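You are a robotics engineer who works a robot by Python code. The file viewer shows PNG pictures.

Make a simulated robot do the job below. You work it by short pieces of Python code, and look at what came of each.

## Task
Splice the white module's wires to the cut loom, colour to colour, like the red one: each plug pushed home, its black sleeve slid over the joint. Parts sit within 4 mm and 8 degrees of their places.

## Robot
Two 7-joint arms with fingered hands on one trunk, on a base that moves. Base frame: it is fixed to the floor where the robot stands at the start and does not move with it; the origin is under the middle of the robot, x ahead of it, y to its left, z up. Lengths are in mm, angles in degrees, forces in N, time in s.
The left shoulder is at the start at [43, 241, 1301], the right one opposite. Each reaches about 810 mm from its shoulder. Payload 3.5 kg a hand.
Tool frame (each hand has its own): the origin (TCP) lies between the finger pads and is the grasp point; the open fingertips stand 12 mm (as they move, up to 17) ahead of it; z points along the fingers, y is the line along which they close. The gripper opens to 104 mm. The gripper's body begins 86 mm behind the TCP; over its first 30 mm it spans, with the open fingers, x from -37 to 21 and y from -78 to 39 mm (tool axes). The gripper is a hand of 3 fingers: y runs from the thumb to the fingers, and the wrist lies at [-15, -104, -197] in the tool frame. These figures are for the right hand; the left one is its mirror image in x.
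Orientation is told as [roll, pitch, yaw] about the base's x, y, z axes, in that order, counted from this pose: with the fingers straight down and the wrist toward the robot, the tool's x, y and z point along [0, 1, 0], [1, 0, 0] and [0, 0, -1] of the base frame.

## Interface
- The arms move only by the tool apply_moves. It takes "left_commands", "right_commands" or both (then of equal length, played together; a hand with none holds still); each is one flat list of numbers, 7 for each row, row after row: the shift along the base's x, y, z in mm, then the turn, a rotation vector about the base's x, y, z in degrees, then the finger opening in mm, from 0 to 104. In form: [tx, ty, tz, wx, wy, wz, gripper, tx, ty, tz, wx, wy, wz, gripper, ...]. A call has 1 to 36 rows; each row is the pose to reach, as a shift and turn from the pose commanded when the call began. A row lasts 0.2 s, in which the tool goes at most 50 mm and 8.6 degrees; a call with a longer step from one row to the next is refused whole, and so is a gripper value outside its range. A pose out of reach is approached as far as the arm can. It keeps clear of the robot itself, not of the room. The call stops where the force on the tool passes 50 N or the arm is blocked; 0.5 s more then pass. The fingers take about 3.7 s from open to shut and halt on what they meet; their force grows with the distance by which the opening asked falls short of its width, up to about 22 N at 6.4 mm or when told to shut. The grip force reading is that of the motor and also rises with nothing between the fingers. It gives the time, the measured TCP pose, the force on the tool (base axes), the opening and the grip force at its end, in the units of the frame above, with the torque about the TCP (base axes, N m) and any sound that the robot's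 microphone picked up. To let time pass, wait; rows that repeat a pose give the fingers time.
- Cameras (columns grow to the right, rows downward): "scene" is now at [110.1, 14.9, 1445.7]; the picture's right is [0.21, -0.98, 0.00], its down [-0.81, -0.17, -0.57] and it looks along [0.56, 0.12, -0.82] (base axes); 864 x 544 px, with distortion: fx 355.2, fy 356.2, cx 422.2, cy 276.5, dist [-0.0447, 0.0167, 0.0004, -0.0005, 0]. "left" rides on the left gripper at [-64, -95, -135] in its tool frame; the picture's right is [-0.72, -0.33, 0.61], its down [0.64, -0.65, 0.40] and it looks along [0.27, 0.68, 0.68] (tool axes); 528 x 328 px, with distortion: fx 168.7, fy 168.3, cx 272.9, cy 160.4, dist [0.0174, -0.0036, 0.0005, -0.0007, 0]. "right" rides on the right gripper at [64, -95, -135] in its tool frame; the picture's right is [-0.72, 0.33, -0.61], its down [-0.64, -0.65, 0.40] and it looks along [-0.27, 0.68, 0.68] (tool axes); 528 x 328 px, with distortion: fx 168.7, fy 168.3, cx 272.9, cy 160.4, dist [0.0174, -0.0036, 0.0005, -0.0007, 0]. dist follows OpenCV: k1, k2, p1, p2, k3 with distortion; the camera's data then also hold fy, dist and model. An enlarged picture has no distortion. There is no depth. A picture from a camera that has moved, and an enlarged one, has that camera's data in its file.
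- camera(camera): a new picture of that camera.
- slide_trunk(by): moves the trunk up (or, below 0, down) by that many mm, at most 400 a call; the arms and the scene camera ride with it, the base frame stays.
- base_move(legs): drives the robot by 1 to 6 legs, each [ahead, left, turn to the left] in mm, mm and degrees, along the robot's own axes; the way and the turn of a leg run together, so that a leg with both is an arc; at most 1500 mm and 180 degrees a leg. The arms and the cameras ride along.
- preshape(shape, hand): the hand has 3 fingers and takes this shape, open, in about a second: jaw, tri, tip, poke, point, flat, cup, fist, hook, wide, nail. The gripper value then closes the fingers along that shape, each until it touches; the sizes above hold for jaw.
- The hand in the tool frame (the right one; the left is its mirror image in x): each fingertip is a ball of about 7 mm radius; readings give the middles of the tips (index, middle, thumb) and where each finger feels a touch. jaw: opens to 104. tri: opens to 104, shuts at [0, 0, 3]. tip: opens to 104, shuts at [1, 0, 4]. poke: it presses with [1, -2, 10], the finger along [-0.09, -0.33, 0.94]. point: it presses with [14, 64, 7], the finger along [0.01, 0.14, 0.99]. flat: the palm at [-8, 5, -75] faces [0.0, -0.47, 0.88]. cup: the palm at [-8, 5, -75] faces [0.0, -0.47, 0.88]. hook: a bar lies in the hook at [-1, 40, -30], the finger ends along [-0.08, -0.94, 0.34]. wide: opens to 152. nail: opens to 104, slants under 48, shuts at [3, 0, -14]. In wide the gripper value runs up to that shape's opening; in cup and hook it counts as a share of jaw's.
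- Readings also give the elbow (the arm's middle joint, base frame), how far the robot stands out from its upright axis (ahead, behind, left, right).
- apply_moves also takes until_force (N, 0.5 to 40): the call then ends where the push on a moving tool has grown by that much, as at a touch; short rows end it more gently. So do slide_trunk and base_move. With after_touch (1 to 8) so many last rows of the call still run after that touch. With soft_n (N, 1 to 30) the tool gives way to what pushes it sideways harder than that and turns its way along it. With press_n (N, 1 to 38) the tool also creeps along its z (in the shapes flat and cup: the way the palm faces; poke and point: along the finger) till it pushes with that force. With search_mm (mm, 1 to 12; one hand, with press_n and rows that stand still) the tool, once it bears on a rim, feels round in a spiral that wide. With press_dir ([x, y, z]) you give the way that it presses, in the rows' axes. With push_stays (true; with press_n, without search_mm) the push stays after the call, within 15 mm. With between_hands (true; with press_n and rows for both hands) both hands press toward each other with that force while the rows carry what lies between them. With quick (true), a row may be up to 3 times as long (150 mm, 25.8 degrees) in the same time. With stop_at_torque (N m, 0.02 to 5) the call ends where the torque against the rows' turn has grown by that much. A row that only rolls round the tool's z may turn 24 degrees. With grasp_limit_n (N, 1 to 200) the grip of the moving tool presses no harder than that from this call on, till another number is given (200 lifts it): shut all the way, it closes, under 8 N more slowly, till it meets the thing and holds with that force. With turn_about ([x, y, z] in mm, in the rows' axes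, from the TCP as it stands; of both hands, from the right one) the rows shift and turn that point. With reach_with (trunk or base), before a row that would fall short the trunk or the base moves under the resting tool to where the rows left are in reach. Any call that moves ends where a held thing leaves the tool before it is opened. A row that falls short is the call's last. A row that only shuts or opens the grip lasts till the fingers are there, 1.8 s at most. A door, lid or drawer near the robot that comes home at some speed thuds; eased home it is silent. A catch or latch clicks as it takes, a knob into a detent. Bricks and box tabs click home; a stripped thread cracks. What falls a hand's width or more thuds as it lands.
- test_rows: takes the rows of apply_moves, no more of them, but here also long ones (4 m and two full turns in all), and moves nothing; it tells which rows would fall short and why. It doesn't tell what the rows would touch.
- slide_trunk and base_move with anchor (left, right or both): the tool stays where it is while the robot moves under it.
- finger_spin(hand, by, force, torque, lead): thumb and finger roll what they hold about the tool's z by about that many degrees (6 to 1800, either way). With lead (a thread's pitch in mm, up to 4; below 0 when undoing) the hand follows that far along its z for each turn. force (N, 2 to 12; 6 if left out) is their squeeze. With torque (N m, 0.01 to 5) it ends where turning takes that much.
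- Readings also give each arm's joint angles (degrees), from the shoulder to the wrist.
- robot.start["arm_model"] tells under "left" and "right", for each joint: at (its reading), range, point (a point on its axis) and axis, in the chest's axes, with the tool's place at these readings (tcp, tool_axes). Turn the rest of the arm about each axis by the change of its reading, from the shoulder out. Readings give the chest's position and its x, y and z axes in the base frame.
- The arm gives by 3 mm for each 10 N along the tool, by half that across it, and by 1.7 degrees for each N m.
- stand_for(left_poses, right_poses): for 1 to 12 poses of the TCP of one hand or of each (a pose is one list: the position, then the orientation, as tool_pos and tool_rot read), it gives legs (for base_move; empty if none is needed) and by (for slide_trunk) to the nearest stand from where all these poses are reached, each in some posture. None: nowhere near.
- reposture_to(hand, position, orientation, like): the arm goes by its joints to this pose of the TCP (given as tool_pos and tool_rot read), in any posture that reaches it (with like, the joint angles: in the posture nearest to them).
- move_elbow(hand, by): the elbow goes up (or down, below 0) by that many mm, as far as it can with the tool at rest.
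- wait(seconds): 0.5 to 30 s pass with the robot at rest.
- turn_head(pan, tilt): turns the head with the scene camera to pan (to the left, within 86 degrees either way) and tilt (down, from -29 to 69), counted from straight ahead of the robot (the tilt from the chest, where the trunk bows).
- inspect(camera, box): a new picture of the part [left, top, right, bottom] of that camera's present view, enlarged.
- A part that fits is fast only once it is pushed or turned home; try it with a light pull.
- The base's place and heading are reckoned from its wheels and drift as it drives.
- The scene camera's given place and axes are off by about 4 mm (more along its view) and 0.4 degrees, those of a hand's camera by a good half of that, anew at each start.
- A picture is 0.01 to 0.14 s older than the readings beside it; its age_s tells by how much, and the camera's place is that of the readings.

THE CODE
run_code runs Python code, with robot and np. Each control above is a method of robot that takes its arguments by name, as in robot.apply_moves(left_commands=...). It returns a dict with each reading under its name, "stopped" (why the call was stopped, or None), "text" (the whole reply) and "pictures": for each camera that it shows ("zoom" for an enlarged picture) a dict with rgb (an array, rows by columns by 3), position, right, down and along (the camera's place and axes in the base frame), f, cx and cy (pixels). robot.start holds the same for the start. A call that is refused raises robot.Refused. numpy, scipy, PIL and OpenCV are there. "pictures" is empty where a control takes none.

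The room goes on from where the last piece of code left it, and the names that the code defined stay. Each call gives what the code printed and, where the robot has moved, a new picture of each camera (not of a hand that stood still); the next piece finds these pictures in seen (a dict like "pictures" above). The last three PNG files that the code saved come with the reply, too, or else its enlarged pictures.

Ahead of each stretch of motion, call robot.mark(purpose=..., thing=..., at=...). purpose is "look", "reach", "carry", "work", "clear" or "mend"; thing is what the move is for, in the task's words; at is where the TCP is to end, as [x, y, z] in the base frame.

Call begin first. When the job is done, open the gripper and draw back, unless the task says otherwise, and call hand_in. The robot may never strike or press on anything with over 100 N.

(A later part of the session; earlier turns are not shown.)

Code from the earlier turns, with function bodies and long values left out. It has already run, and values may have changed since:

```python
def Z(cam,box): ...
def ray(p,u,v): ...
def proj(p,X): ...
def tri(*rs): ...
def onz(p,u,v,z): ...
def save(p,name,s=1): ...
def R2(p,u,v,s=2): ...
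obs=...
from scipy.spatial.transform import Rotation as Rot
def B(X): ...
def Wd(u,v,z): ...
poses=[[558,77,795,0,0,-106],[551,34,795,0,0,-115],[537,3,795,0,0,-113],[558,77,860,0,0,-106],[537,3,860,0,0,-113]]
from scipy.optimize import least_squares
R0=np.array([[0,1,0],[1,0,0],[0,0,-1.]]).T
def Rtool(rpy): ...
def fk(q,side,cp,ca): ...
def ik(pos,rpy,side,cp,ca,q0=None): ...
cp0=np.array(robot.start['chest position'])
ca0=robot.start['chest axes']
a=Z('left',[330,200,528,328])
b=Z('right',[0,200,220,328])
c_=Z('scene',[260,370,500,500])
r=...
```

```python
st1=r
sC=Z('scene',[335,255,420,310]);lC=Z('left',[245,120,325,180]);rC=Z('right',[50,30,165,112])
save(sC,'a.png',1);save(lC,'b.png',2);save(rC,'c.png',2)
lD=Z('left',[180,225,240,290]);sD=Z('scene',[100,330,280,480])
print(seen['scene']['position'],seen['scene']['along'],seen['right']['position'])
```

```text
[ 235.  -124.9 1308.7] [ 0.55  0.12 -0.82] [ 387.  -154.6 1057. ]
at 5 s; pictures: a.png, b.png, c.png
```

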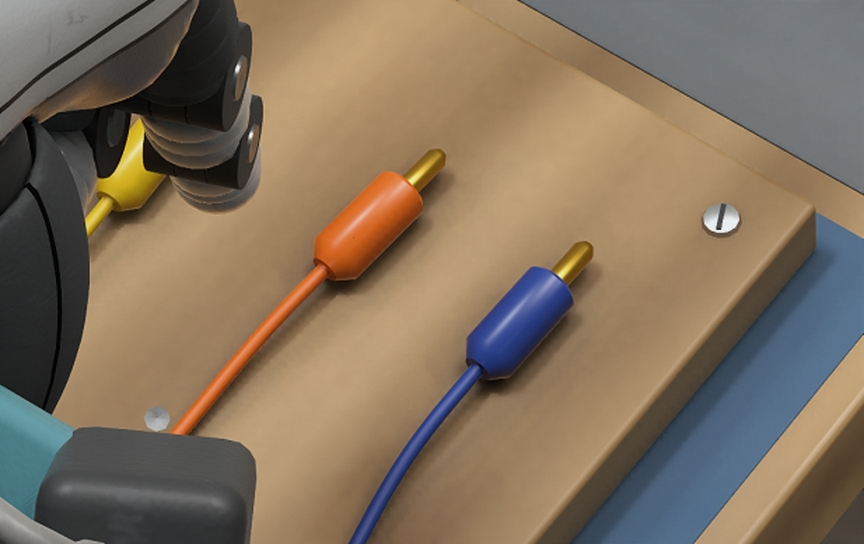

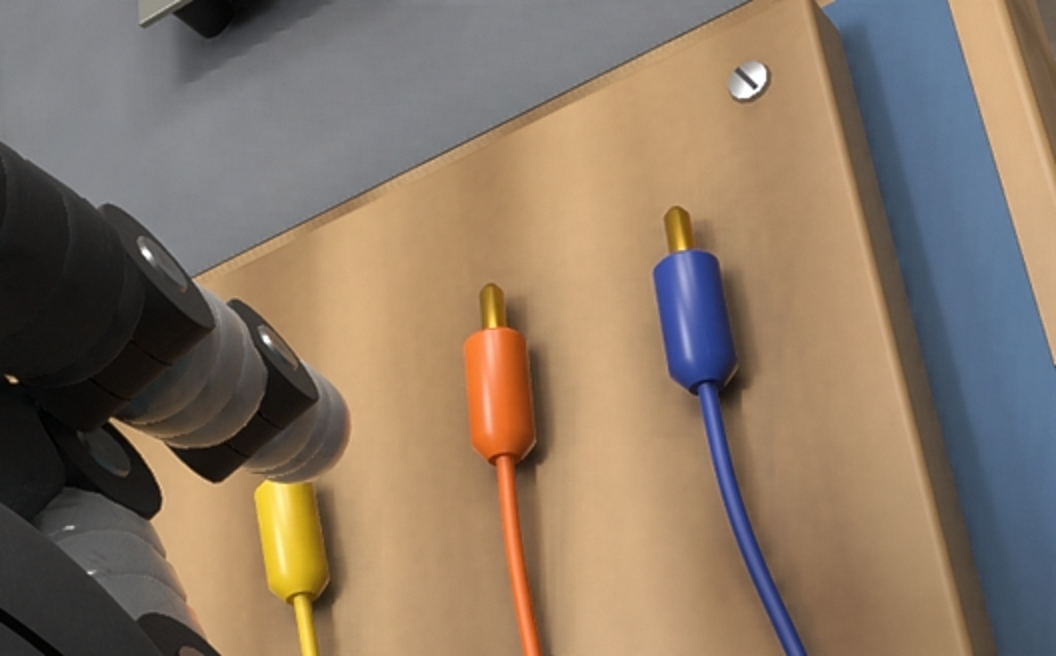

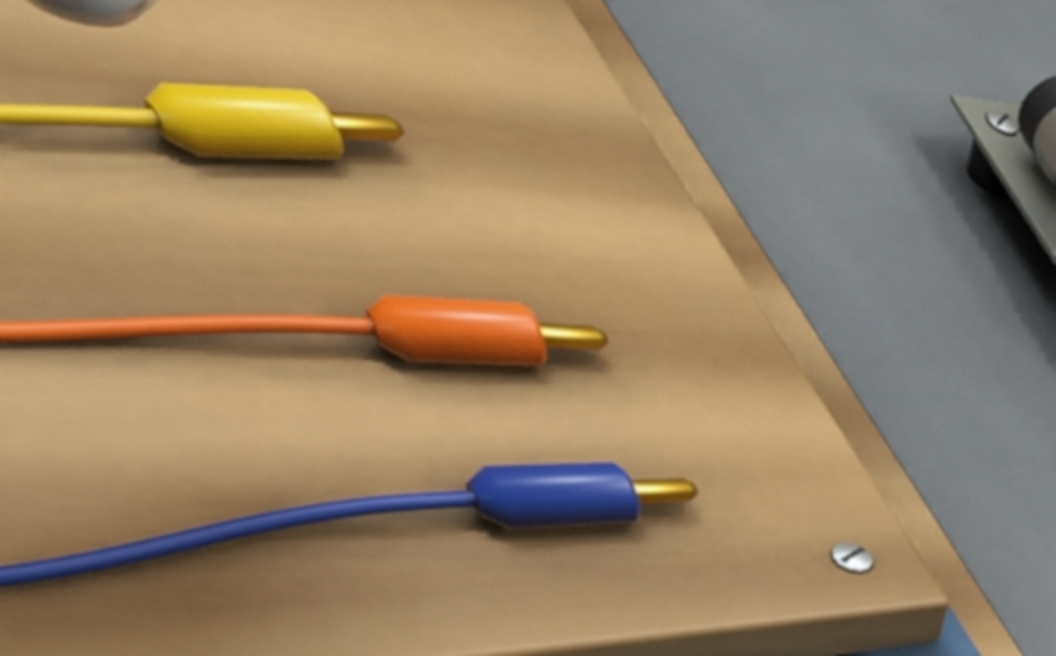

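```python
save(lD,'a.png',2);save(sD,'b.png',1)
```

```text
at 5 s; pictures: a.png, b.png
```

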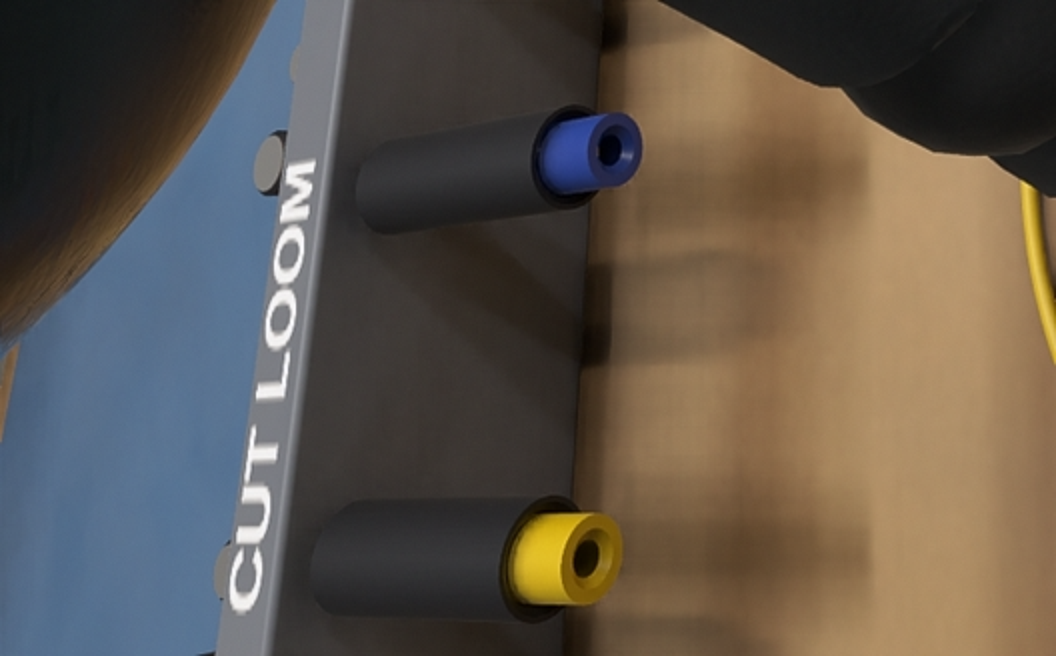

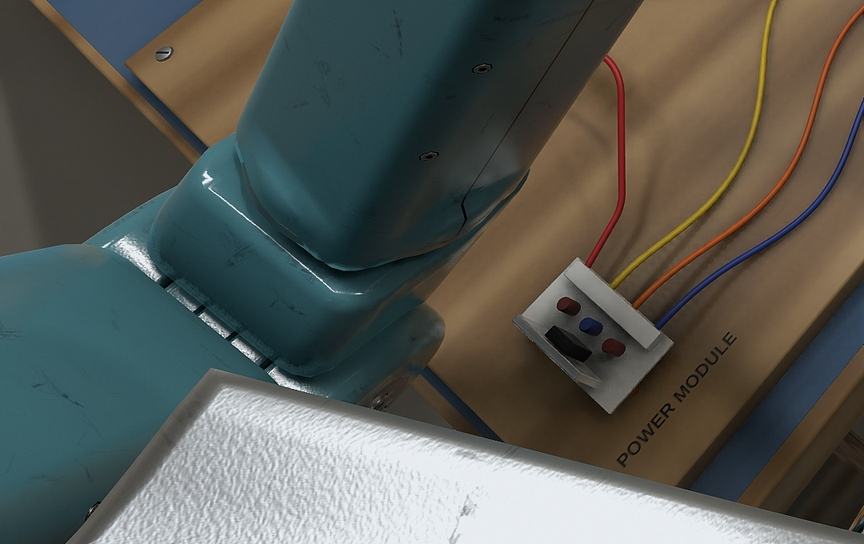

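```python
OBS=[]  # name, pic, u, v, cam, shot
def add(name,p,u,v,s,cam,shot): OBS.append((name,p,(u+.5)/s-.5,(v+.5)/s-.5,cam,shot))
def camof(p):
    for k in ('scene','left','right'):
        if np.allclose(p['position'],robot.start['pictures'][k]['position'],atol=1): return k
for k,o in obs.items():
    for p,u,v,s in o: add(k,p,u,v,s,camof(p),0)
add('screw2',a,670,484,2,'left',0);add('screw2',c_,440,213,1,'scene',0)
for n,u,v in (('Otip',443,150),('Btip',591,242),('Oback',322,269),('Bback',475,369),('Yback',107,202),('screw',721,218)): add(n,sC,u,v,1,'scene',1)
for n,u,v in (('Otip',490,283),('Btip',676,206),('Oback',505,459),('Bback',707,385),('Yback',302,597),('screw',748,80)): add(n,lC,u,v,2,'left',1)
for n,u,v in (('Ytip',404,129),('Otip',608,338),('Btip',698,490),('Oback',371,325),('Bback',472,497),('Yback',155,117),('screw',852,557)): add(n,rC,u,v,2,'right',1)
add('Bsock',lD,615,150,2,'left',1);add('Ysock',lD,592,559,2,'left',1)
def cray(p,u,v,m):
    o,d=ray(p,u,v);C=np.array([p['right'],p['down'],p['along']]).T
    return o+C@m[:3],Rot.from_rotvec(C@np.radians(m[3:])).apply(d)
def BA(verbose=True):
    global MNT,SH,L
    names=sorted({o[0] for o in OBS});shots=sorted({(o[4],o[5]) for o in OBS});cams=['scene','left','right']
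    pre=[(ray(o[1],o[2],o[3]),np.array([o[1]['right'],o[1]['down'],o[1]['along']]).T) for o in OBS]
    x0=np.r_[np.concatenate([tri(*[pr[0] for o,pr in zip(OBS,pre) if o[0]==n])[0] for n in names]),np.zeros(18+3+6*len(shots))]
    n=3*len(names)
    def f(x):
        X=x[:n].reshape(-1,3);M=x[n:n+18].reshape(3,6);bs=x[n+18:n+21];S=x[n+21:].reshape(-1,6);res=[]
        Rb=Rot.from_euler('z',bs[2],degrees=True).as_matrix()
        for o,((o0,d0),C) in zip(OBS,pre):
            m=M[cams.index(o[4])]+S[shots.index((o[4],o[5]))]
            oo=o0+C@m[:3];d=d0+np.cross(C@np.radians(m[3:]),d0)
            if o[5]==0: oo=Rb@oo+[bs[0],bs[1],0];d=Rb@d
            res.append(np.cross(X[names.index(o[0])]-oo,d)/0.25)
        return np.r_[np.concatenate(res),(M/np.array([[3,3,4,.3,.3,.3],[1.6,1.6,2.2,.17,.17,.17],[1.6,1.6,2.2,.17,.17,.17]])).ravel(),bs/[3,3,.4],(S/[.6,.6,.6,.08,.08,.08]).ravel()]
    r=least_squares(f,x0);x=r.x
    L=dict(zip(names,x[:n].reshape(-1,3)));MNT=dict(zip(cams,x[n:n+18].reshape(3,6)));SH=dict(zip(shots,x[n+21:].reshape(-1,6)))
    if verbose:
        for k in L: print(k,L[k],B(L[k]))
        print(MNT,x[n+18:n+21]);[print(k,v) for k,v in SH.items()];print('rms',np.sqrt(np.mean(r.fun[:3*len(OBS)]**2))*.25)
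BA()
for side,rr in (('left',st1),('right',st1),('left',robot.start),('right',robot.start)):
    p=seen[side] if rr is st1 else rr['pictures'][side]
    print(Rtool(rr[side+'_tool_rot']).T@(p['position']-np.array(rr[side+'_tool_pos'])))
```

```text
Bback [530.14   6.43 799.08] [ 157.9 -137.3  799.1]
Broot [507.14 231.8  837.99] [ 51.8  62.9 838. ]
Bsock [484.5  175.92 838.42] [ 51.8   2.6 838.4]
Btip [559.69  -5.9  798.53] [ 189.9 -137.6  798.5]
Oback [544.37  38.26 798.94] [ 159.1 -102.4  798.9]
Oroot [553.24 212.25 838.97] [101.9  62.1 839. ]
Osock [530.72 156.87 838.77] [101.8   2.4 838.8]
Otip [573.3   24.89 798.73] [ 190.9 -103.9  798.7]
Rback [383.09 192.02 835.7 ] [-48.2 -20.6 835.7]
Yback [550.43  79.82 798.66] [149.1 -61.6 798.7]
Yroot [461.08 250.76 837.84] [  2.   63.1 837.8]
Ysock [438.13 195.11 838.12] [  1.6   2.9 838.1]
Ytip [580.93  71.01 798.16] [180.6 -58.3 798.2]
screw [572.38 -26.23 794.3 ] [ 209.3 -151.6  794.3]
screw2 [233.82 112.66 792.6 ] [-156.6 -150.3  792.6]
{'scene': array([ 0.96,  1.03, -2.88, -0.09, -0.03, -0.11]), 'left': array([-0.48,  0.65,  0.37, -0.1 ,  0.14,  0.15]), 'right': array([0.31, 0.11, 1.11, 0.17, 0.1 , 0.01])} [-0.06 -0.44  0.02]
('left', 0) [ 0.13 -0.1   0.25 -0.    0.04  0.02]
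('left', 1) [-0.2   0.19 -0.22 -0.02 -0.01  0.01]
('right', 0) [-0.23  0.09  0.24  0.01  0.01 -0.  ]
('right', 1) [ 0.28 -0.07 -0.15  0.03  0.01  0.01]
('scene', 0) [-0.07  0.04 -0.31 -0.   -0.02 -0.02]
('scene', 1) [ 0.1   0.    0.25 -0.    0.02  0.02]
rms 0.10928507396921704
[ -63.86  -94.44 -134.78]
[  63.82  -94.12 -136.75]
[ -63.7  -93.  -135.8]
[  66.81  -94.78 -138.18]
at 5 s; pictures: none, as the robot has not moved
```

```python
LOG=[]
CMD={'left':[np.array([459.5,35.6,877.9]),Rtool([0.05,5.45,0]),100.0],'right':[np.array([481.,-219.2,921.5]),Rtool([-.15,-.2,0]),104.]}
def show(r,side='left'):
    print('t',r['time'],'stop',r['stopped'],'pos',r[side+'_tool_pos'],'rot',r[side+'_tool_rot'],'F',r[side+'_contact_force'],'M',r[side+'_moment'],'w',r[side+'_width'],'grip',r[side+'_finger_force'])
    print('  tips',r[side+'_fingertips'],'q',r[side+'_joint angles'],'elb',r[side+'_elbow'],'chest',r['chest position'])
    known=set(robot.start.keys())
    for l in r['text'].split('\n'):
        if l.split(':')[0] not in known: print('  ',l)
def mkrows(side,ps,Rs,gs):
    p0,Q0,_=CMD[side];rows=[]
    for p,R,g in zip(ps,Rs,gs): rows+=list(p-p0)+list(Rot.from_matrix(R@Q0.T).as_rotvec(degrees=True))+[g]
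    return [float(x) for x in rows]
def path(side,pos,rpy=None,g=None,n=8,via=(),ease=True,rot_span=(0,1),g_at=0):
    p0,Q0,g0=CMD[side];Q1=Q0 if rpy is None else (Rtool(rpy) if np.ndim(rpy)==1 else rpy)
    g=g0 if g is None else g
    ctrl=[p0]+[np.array(v,float) for v in via]+[np.array(pos,float)];rv=Rot.from_matrix(Q1@Q0.T).as_rotvec()
    sm=lambda t:(t*t*(3-2*t)) if ease else t
    ps=[];Rs=[];gs=[]
    for i in range(1,n+1):
        t=i/n;s=sm(t);c=list(ctrl)
        while len(c)>1: c=[(1-s)*x+s*y for x,y in zip(c,c[1:])]
        ps.append(c[0]);Rs.append(Rot.from_rotvec(rv*sm(np.clip((t-rot_span[0])/(rot_span[1]-rot_span[0]),0,1))).as_matrix()@Q0);gs.append(g if t>=g_at else g0)
    return ps,Rs,gs
def run(side,pth,hold=0,**kw):
    ps,Rs,gs=[list(x)+[x[-1]]*hold for x in pth]
    r=robot.apply_moves(**{side+'_commands':mkrows(side,ps,Rs,gs)},**kw)
    CMD[side]=[ps[-1],Rs[-1],gs[-1]];show(r,side);LOG.append((side,[np.copy(x) for x in CMD[side]],r));return r
def dirv(a): return np.array([np.cos(np.radians(a)),np.sin(np.radians(a)),0])
gp=L['Yback']+12*dirv(-16.1); tg=gp+2*dirv(-16.1); tg[2]=822
pth=path('left',tg,[0,0,-106.1],g=22,n=21,via=[[490,45,900],[tg[0],tg[1],900]],rot_span=(0,.95))
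t=robot.test_rows(left_commands=mkrows('left',*pth));print(t['text'])
if 'every row' in t['text']:
    robot.mark(purpose='reach',thing='yellow plug',at=[float(tg[0]),float(tg[1]),792])
    r=run('left',pth);print(tg)
```

```text
every row is in reach
left fingertips at the last pose, as now bent (base frame): [[547.0, 23.0, 818.0], [572.0, 77.0, 864.0], [579.0, 133.0, 819.0]]
t 9.8 stop None pos [563.5, 75.8, 821.5] rot [0.2, 0.0, -106.0] F [0.6, 0.4, -0.6] M [0.01, -0.03, -0.01] w 21.5 grip 0.1
  tips [[-2.0, 18.6, -14.0], [8.4, -3.7, -47.2], [-2.2, -18.1, -14.9]] q [46.6, 30.4, -26.8, 81.6, 78.5, -100.1, -78.8] elb [341.2, 241.3, 966.5] chest [138.2, -139.5, 1168.4]
   left joints allow a turn about the tool's z of: [110.0, -180.0]
[563.88  75.94 822.  ]
at 10 s; pictures: scene, left
```

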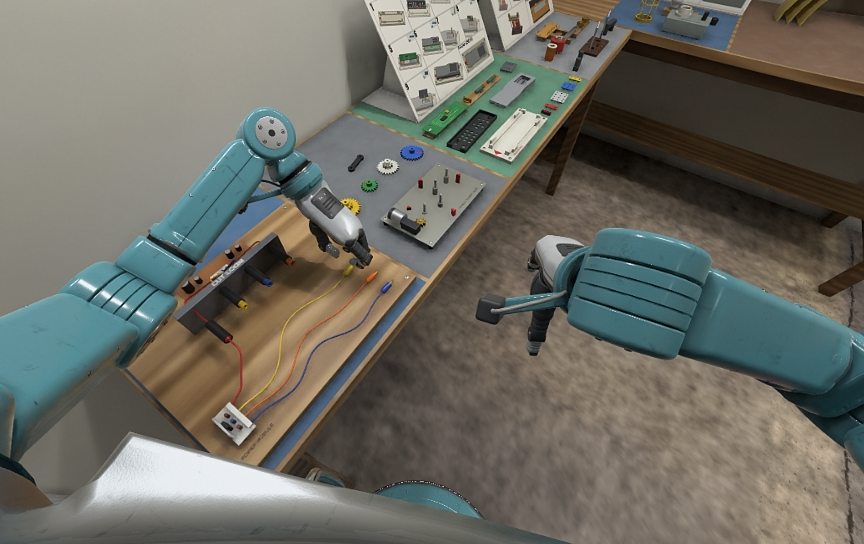

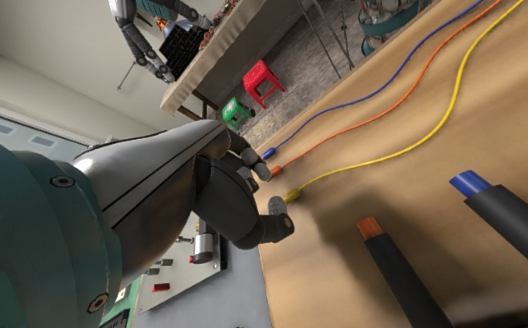

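```python
sE=Z('scene',[312,225,420,300]);lE=Z('left',[235,140,335,225]);rE=Z('right',[30,0,165,112])
sF=Z('scene',[200,245,305,350])
save(sE,'a.png',1);save(lE,'b.png',2);save(rE,'c.png',2)
```

```text
at 10 s; pictures: a.png, b.png, c.png
```

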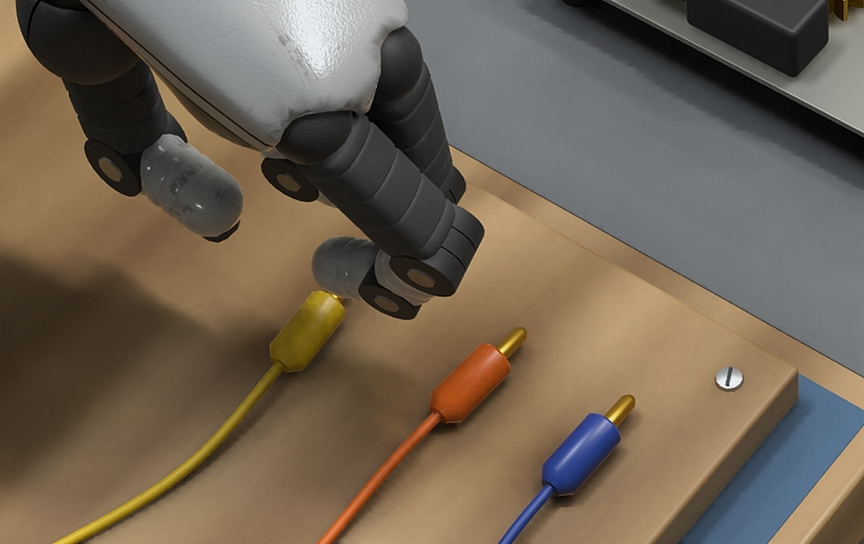

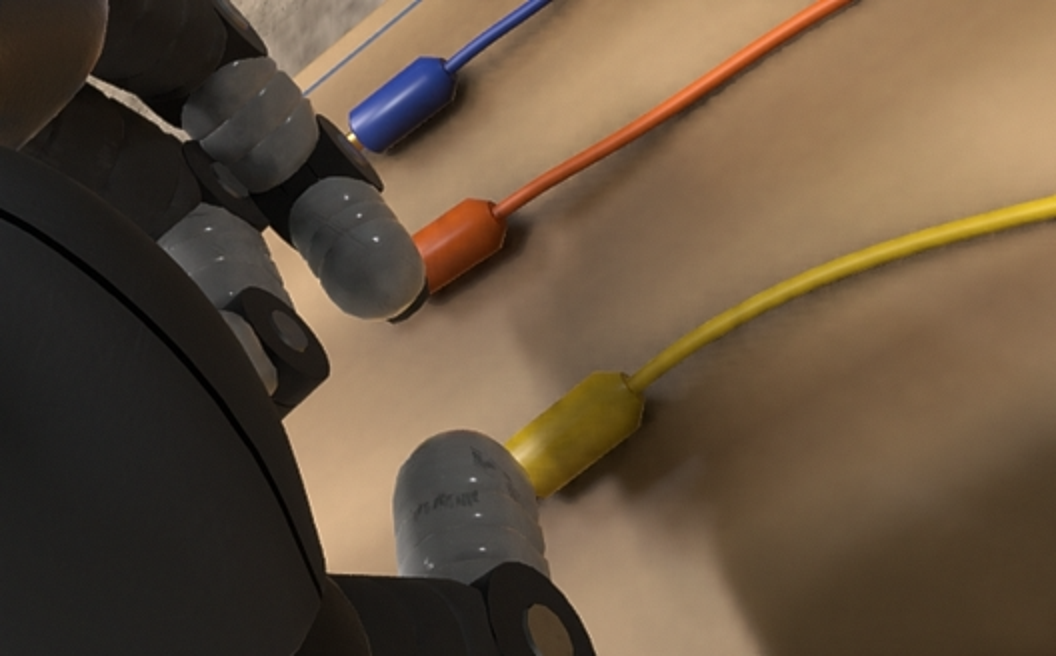

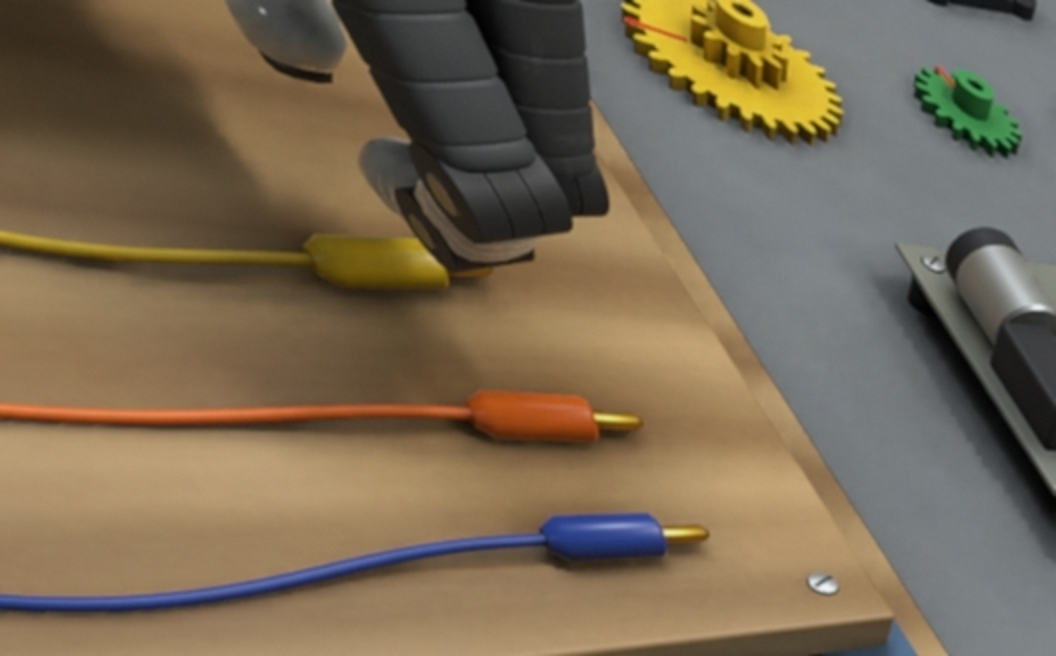

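```python
sF=Z('scene',[215,248,305,314]);sG=Z('scene',[180,295,260,350]);save(sF,'a.png',1.5);save(sG,'b.png',1.5)
```

```text
at 10 s; pictures: a.png, b.png
```

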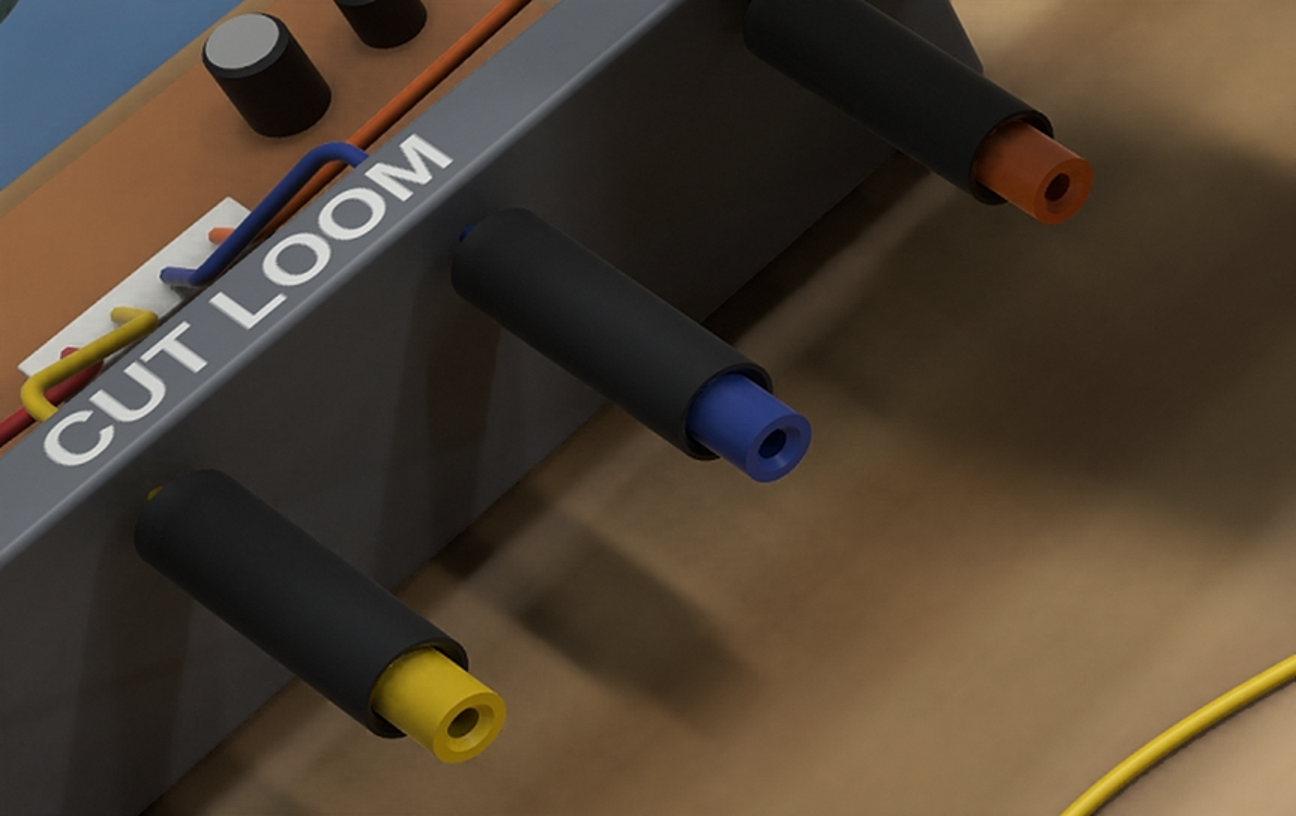

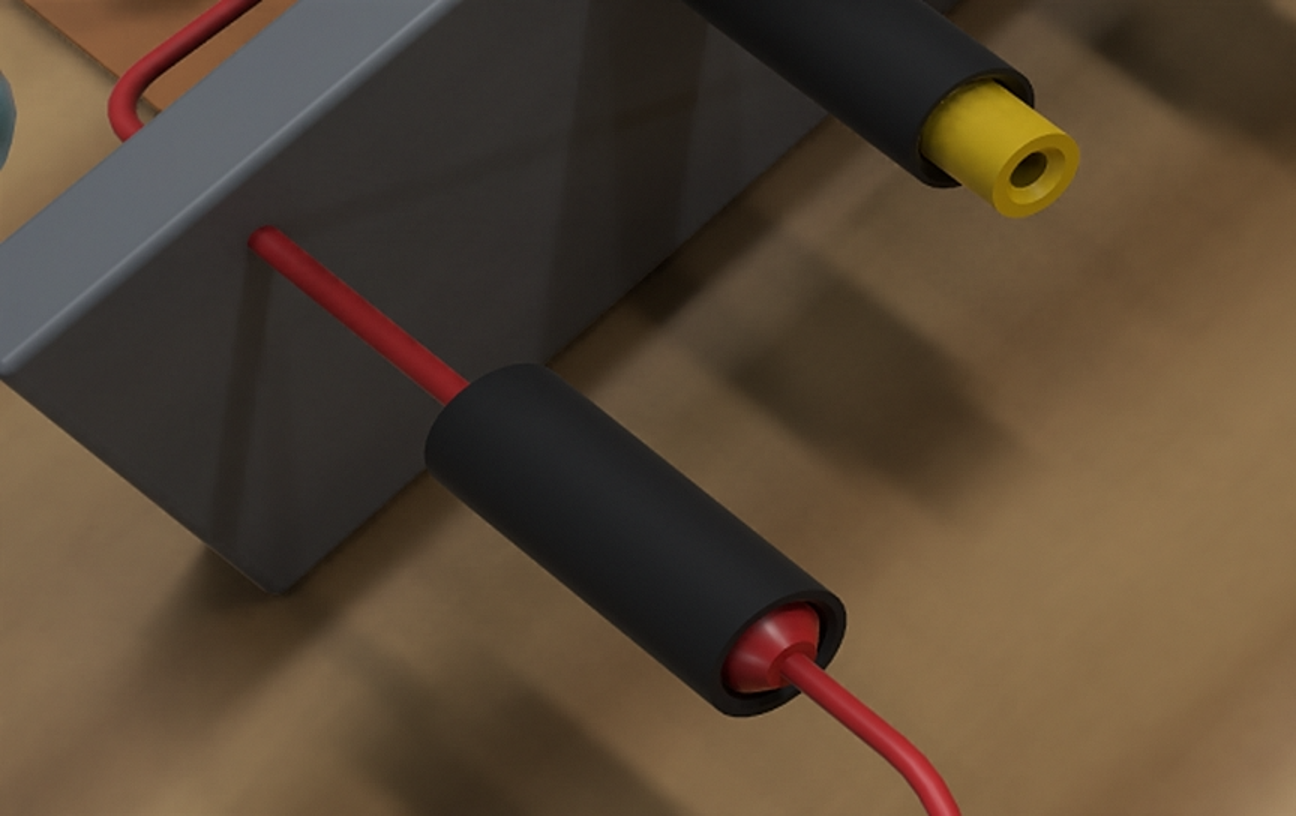

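```python
for n,u,v in (('Yback',633,384),('Oback',498,212),('Bback',449,67)): add(n,lE,u,v,2,'left',2)
for n,u,v in (('Otip',524,328),('Btip',632,396),('Oback',438,415),('Bback',549,489),('Yback',278,366),('screw',729,378)): add(n,sE,u,v,1,'scene',2)
for n,u,v in (('Ysock',469,726),('Bsock',778,447),('Osock',1062,189)): add(n,sF,u,v,1.5,'scene',2)
add('Rback',sG,793,666,1.5,'scene',2)
print(sE['position'],sC['position'],rE['position'],rC['position'])
BA()
def CR(p,u,v,s,cam,shot=None):
    m=MNT[cam]+(SH.get((cam,shot),0))
    return cray(p,(u+.5)/s-.5,(v+.5)/s-.5,m)
def cproj(p,X,cam,s=1,shot=None):
    m=MNT[cam]+(SH.get((cam,shot),0));C=np.array([p['right'],p['down'],p['along']]).T
    C2=Rot.from_rotvec(C@np.radians(m[3:])).as_matrix()@C
    q=dict(p);q.update(position=p['position']+C@m[:3],right=C2[:,0],down=C2[:,1],along=C2[:,2])
    return (proj(q,X)+.5)*s-.5
def T(X,side='left'): return CMD[side][1].T@(np.array(X)-CMD[side][0])
def Tw(x,side='left'): return CMD[side][1]@np.array(x)+CMD[side][0]
print('cam in tool',T(lE['position']))
for n,rs in dict(thumbj=[CR(sE,110,168,1,'scene',2),CR(lE,548,632,2,'left',2)],idxd=[CR(sE,388,303,1,'scene',2),CR(lE,345,155,2,'left',2)],idxm=[CR(sE,420,276,1,'scene',2),CR(rE,440,192,2,'right',1)],
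   ttip=[CR(sE,212,205,1,'scene',2),CR(lE,461,497,2,'left',2)],itip=[CR(sE,342,266,1,'scene',2),CR(lE,371,266,2,'left',2)]).items():
    X,e=tri(*rs);print(n,T(X),e)
print('Yback',T(L['Yback']),'Ytip',T(L['Ytip']),'O',T(L['Oback']),T(L['Otip']))
```

```text
[ 235.  -124.9 1308.7] [ 235.  -124.9 1308.7] [ 386.9 -154.6 1056.9] [ 387.  -154.6 1057. ]
Bback [529.51   5.38 800.01] [ 157.7 -138.5  800. ]
Broot [506.59 230.16 838.91] [ 51.9  61.2 838.9]
Bsock [484.18 174.5  838.99] [ 52.1   1.2 839. ]
Btip [558.85  -6.94 799.69] [ 189.5 -138.8  799.7]
Oback [543.7   37.06 799.95] [ 158.9 -103.8  800. ]
Oroot [552.57 210.62 839.89] [101.8  60.4 839.9]
Osock [530.56 155.54 839.04] [102.2   1.1 839. ]
Otip [572.46  23.75 799.86] [ 190.6 -105.3  799.9]
Rback [382.52 190.29 837.56] [-48.1 -22.4 837.6]
Yback [549.54  78.49 799.91] [148.7 -63.2 799.9]
Yroot [460.64 249.07 838.8 ] [  2.2  61.4 838.8]
Ysock [437.93 193.69 838.66] [  2.    1.5 838.7]
Ytip [580.09  69.73 799.24] [180.3 -59.8 799.2]
screw [571.57 -27.26 795.37] [ 208.9 -152.9  795.4]
screw2 [233.96 111.45 793.72] [-156.1 -151.4  793.7]
{'scene': array([ 1.49,  1.21, -2.24, -0.1 , -0.01, -0.09]), 'left': array([ 0.14,  0.36, -0.14, -0.05,  0.15,  0.15]), 'right': array([0.84, 0.45, 0.98, 0.15, 0.08, 0.01])} [ 0.15 -0.76  0.01]
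('left', 0) [ 0.2  -0.06  0.32 -0.01  0.04  0.02]
('left', 1) [-0.25  0.13 -0.22 -0.01 -0.02  0.01]
('left', 2) [ 0.07 -0.01 -0.11  0.01  0.01  0.  ]
('right', 0) [-0.24  0.12  0.29 -0.    0.01 -0.01]
('right', 1) [ 0.36 -0.05 -0.22  0.03  0.    0.01]
('scene', 0) [-0.1   0.04 -0.32 -0.   -0.02 -0.03]
('scene', 1) [ 0.1  -0.    0.18 -0.    0.02  0.01]
('scene', 2) [ 0.06  0.01  0.09 -0.    0.01  0.01]
rms 0.11431870868530573
cam in tool [ -65.25  -94.16 -134.5 ]
thumbj [ -8.23 -41.19 -21.4 ] [0.1, 0.1]
idxd [ -7.13  35.09 -17.2 ] [0.5, 0.5]
idxm [-10.58  49.1  -39.  ] [0.4, 0.4]
ttip [ -1.59 -18.55 -14.3 ] [0.2, 0.2]
itip [ -2.24  18.49 -14.3 ] [0.1, 0.1]
Yback [-14.49   1.53  22.09] Ytip [17.29  1.47 22.76] O [-8.61 42.96 22.05] [22.71 47.76 22.14]
at 10 s; pictures: none, as the robot has not moved
```

```python
def Cm(p):
    C=np.array([p['right'],p['down'],p['along']]).T;u_,_,vt=np.linalg.svd(C);return u_@vt
RCT=CMD['left'][1].T@Cm(lE);PCT=T(lE['position']);print(RCT.T.round(4).tolist(),lE['f'])
def toolfrom(p):
    R=Cm(p)@RCT.T;return p['position']-R@PCT,R
def rpyof(R): return Rot.from_matrix(R@R0.T).as_euler('xyz',degrees=True)
for p in (robot.start['pictures']['left'],lC): x,R=toolfrom(p);print(x,rpyof(R))
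tg=Tw([0,0.7,0]);tg[2]=793
r=run('left',path('left',tg,g=16,n=5))
r=run('left',path('left',tg,g=16,n=4),press_n=3)
x,R=toolfrom(r['pictures']['left']);print(x,rpyof(R))
sH=Z('scene',[315,240,390,295]);lH=Z('left',[240,165,305,220]);save(sH,'a.png');save(lH,'b.png',2)
```

```text
[[-0.7185, -0.3242, 0.6154], [0.6399, -0.6549, 0.4021], [0.2726, 0.6827, 0.678]] 651.4
[ 370.92  177.01 1044.27] [-0.19 -0.05 -0.12]
[459.66  36.01 877.69] [-0.15  5.52 -0.27]
t 11.1 stop None pos [562.8, 76.7, 791.7] rot [0.1, 0.0, -106.0] F [0.4, 0.6, 0.6] M [0.0, 0.0, 0.01] w 16.3 grip 0.0
  tips [[-3.2, 15.3, -14.2], [8.3, -4.2, -47.5], [-2.4, -16.1, -15.3]] q [45.0, 29.6, -27.7, 78.3, 76.9, -97.3, -82.5] elb [335.1, 238.0, 961.9] chest [138.3, -139.5, 1168.4]
   left joints allow a turn about the tool's z of: [110.0, -180.0]
t 12.3 stop None pos [562.8, 75.3, 788.3] rot [0.2, 0.0, -106.0] F [-0.8, 0.6, -0.1] M [0.0, 0.03, 0.0] w 16.3 grip 0.1
  tips [[-3.2, 15.3, -14.2], [8.3, -4.2, -47.5], [-2.4, -16.1, -15.3]] q [44.7, 29.4, -27.9, 77.7, 76.6, -96.8, -83.2] elb [332.9, 235.6, 959.8] chest [138.2, -139.5, 1168.4]
   left_mean force: [0.07, -0.06, 0.19]
   right_mean force: [-0.04, 0.14, -0.33]
   left joints allow a turn about the tool's z of: [110.0, -180.0]
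Traceback (most recent call last):
  File "code17", line 12, in <module>
    x,R=toolfrom(r['pictures']['left']);print(x,rpyof(R))
                 ~~~~~~~~~~~~~^^^^^^^^
KeyError: 'left'
at 12 s; pictures: scene, left
```

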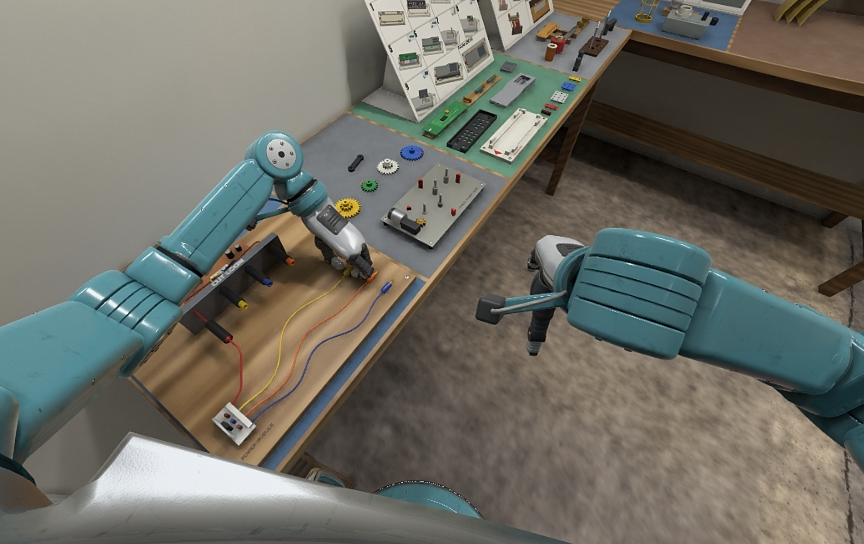

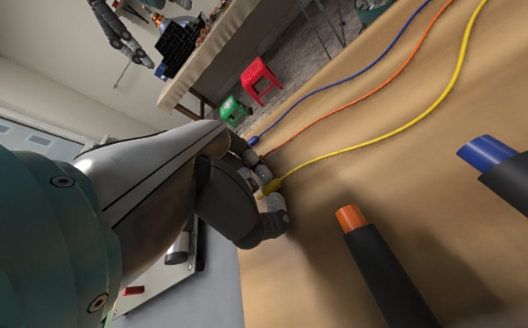

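```python
sH=Z('scene',[315,240,390,295]);lH=Z('left',[240,160,305,215]);save(sH,'a.png');save(lH,'b.png',2)
x,R=toolfrom(lH);print(x,rpyof(R),CMD['left'][0])
```

```text
[563.31  75.22 788.7 ] [   0.01    0.01 -106.16] [563.69  75.27 793.  ]
at 12 s; pictures: a.png, b.png
```

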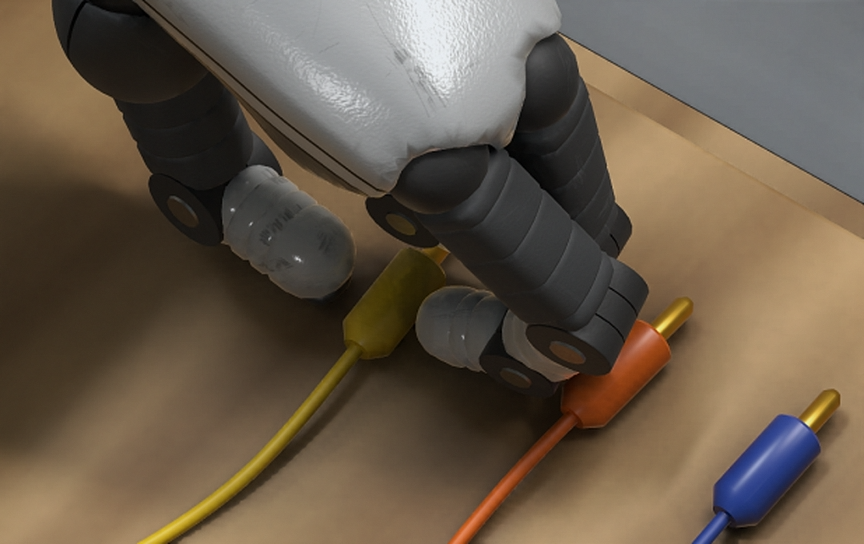

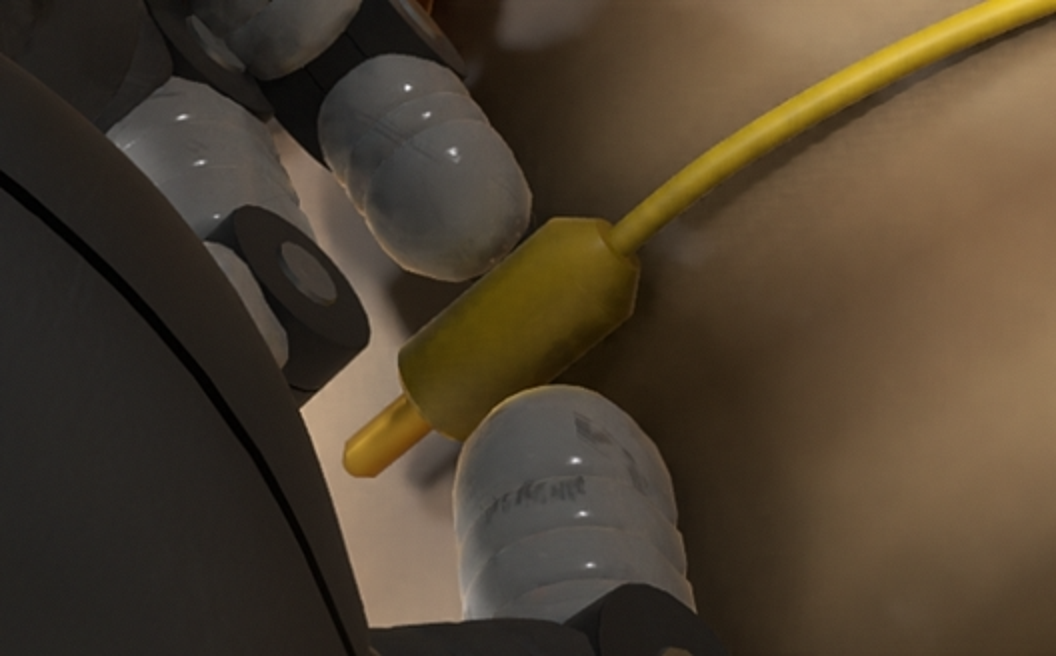

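```python
def sync(p=None):
    p=p or robot.camera(camera='left')['pictures']['left'];x,R=toolfrom(p)
    print('tool',x,B(x),rpyof(R),'vs cmd',x-CMD['left'][0]);return x,R
def here(g=None,n=1,side='left'): return path(side,CMD[side][0],g=g,n=n)
r=run('left',here(16,4),press_n=3)
if r['left_contact_force'][2]>1.0:
    r=run('left',here(0,3),press_n=3,grasp_limit_n=5)
sH=Z('scene',[315,240,390,295]);lH=Z('left',[240,160,305,215]);save(sH,'a.png');save(lH,'b.png',2)
x,R=sync(lH)
```

```text
t 13.4 stop None pos [562.0, 74.8, 786.9] rot [0.2, -0.1, -106.0] F [0.1, -0.5, 3.4] M [-0.01, 0.05, 0.03] w 16.4 grip 0.1
  tips [[-3.2, 15.3, -14.2], [8.3, -4.2, -47.5], [-2.4, -16.1, -15.3]] q [44.7, 29.3, -27.9, 77.5, 76.7, -96.6, -83.4] elb [332.9, 235.6, 959.8] chest [138.0, -139.6, 1168.5]
   left_mean force: [-0.26, -0.35, 2.48]
   left_touch: [[-5.6, 16.4, -7.0], -, -]
   right_mean force: [-0.15, 0.02, -0.15]
   left joints allow a turn about the tool's z of: [110.0, -180.0]
t 15.2 stop None pos [562.4, 74.4, 787.3] rot [0.2, 0.0, -105.9] F [0.4, -1.3, 4.2] M [0.01, 0.04, 0.03] w 5.8 grip 5.2
  tips [[-3.9, 9.0, -14.2], [7.9, -3.7, -56.0], [-3.7, -12.1, -16.0]] q [44.8, 29.3, -27.9, 77.5, 76.6, -96.7, -83.3] elb [337.8, 238.6, 960.3] chest [138.1, -139.7, 1168.5]
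   left_mean force: [0.0, -0.84, 2.57]
   left_touch: [[-4.8, 7.9, -9.7], -, [-2.6, -5.6, -14.2]]
   right_mean force: [0.2, -0.02, -0.26]
   left joints allow a turn about the tool's z of: [110.0, -180.0]
tool [563.54  75.05 787.6 ] [163.  -61.1 787.6] [   0.01   -0.12 -106.15] vs cmd [-0.15 -0.22 -5.4 ]
at 15 s; pictures: scene, left, a.png, b.png
```

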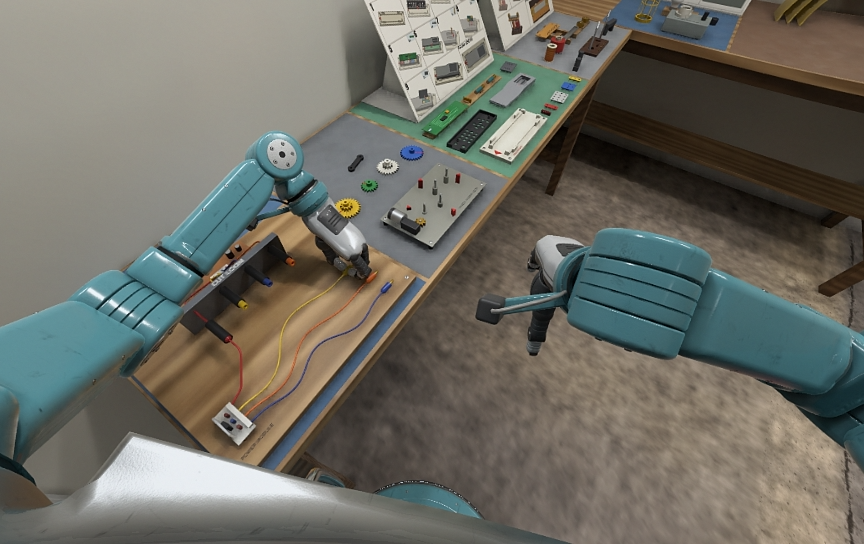

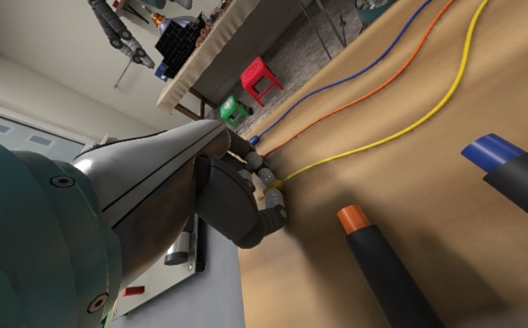

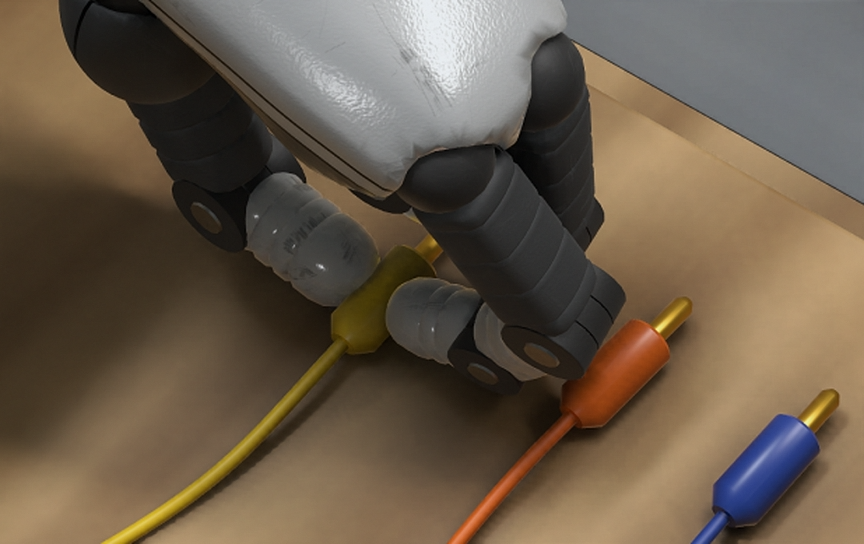

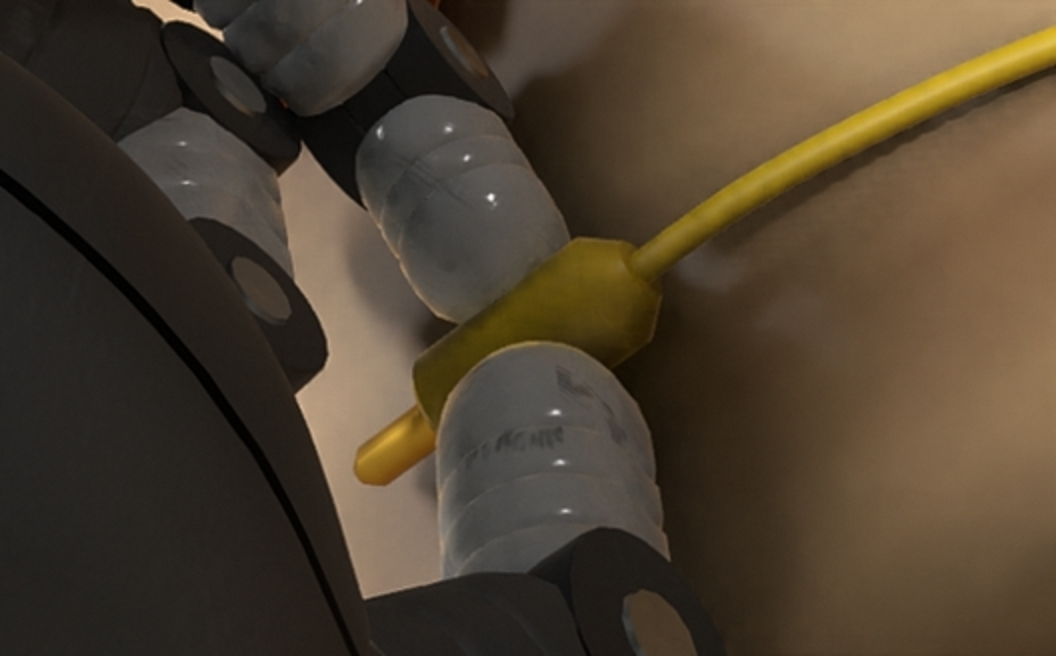

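```python
CMD['left'][0]=np.array([563.69,75.27,787.0])
robot.mark(purpose='carry',thing='yellow plug',at=[float(x) for x in Wd(2,-24,826)])
tg=CMD['left'][0]+[0,0,36]
r=run('left',path('left',tg,n=6))
sH=Z('scene',[310,225,385,285]);lH=Z('left',[240,160,305,215]);save(sH,'a.png');save(lH,'b.png',2)
x,R=sync(lH)
```

```text
t 16.9 stop None pos [563.7, 74.7, 821.0] rot [0.2, 0.0, -105.9] F [0.2, -0.5, 0.4] M [0.01, -0.01, 0.03] w 5.5 grip 4.6
  tips [[-3.9, 9.0, -14.2], [7.3, -2.7, -57.7], [-2.2, -12.3, -15.6]] q [46.5, 30.5, -26.8, 81.9, 78.5, -100.0, -78.7] elb [338.3, 240.5, 966.3] chest [138.2, -139.5, 1168.4]
   left_touch: [[-3.3, 2.8, -12.8], -, [-3.1, -5.5, -12.7]]
   left joints allow a turn about the tool's z of: [110.0, -180.0]
tool [562.71  74.63 821.65] [162.4 -61.8 821.6] [   0.03   -0.07 -106.15] vs cmd [-0.98 -0.64 -1.35]
at 17 s; pictures: scene, left, a.png, b.png
```

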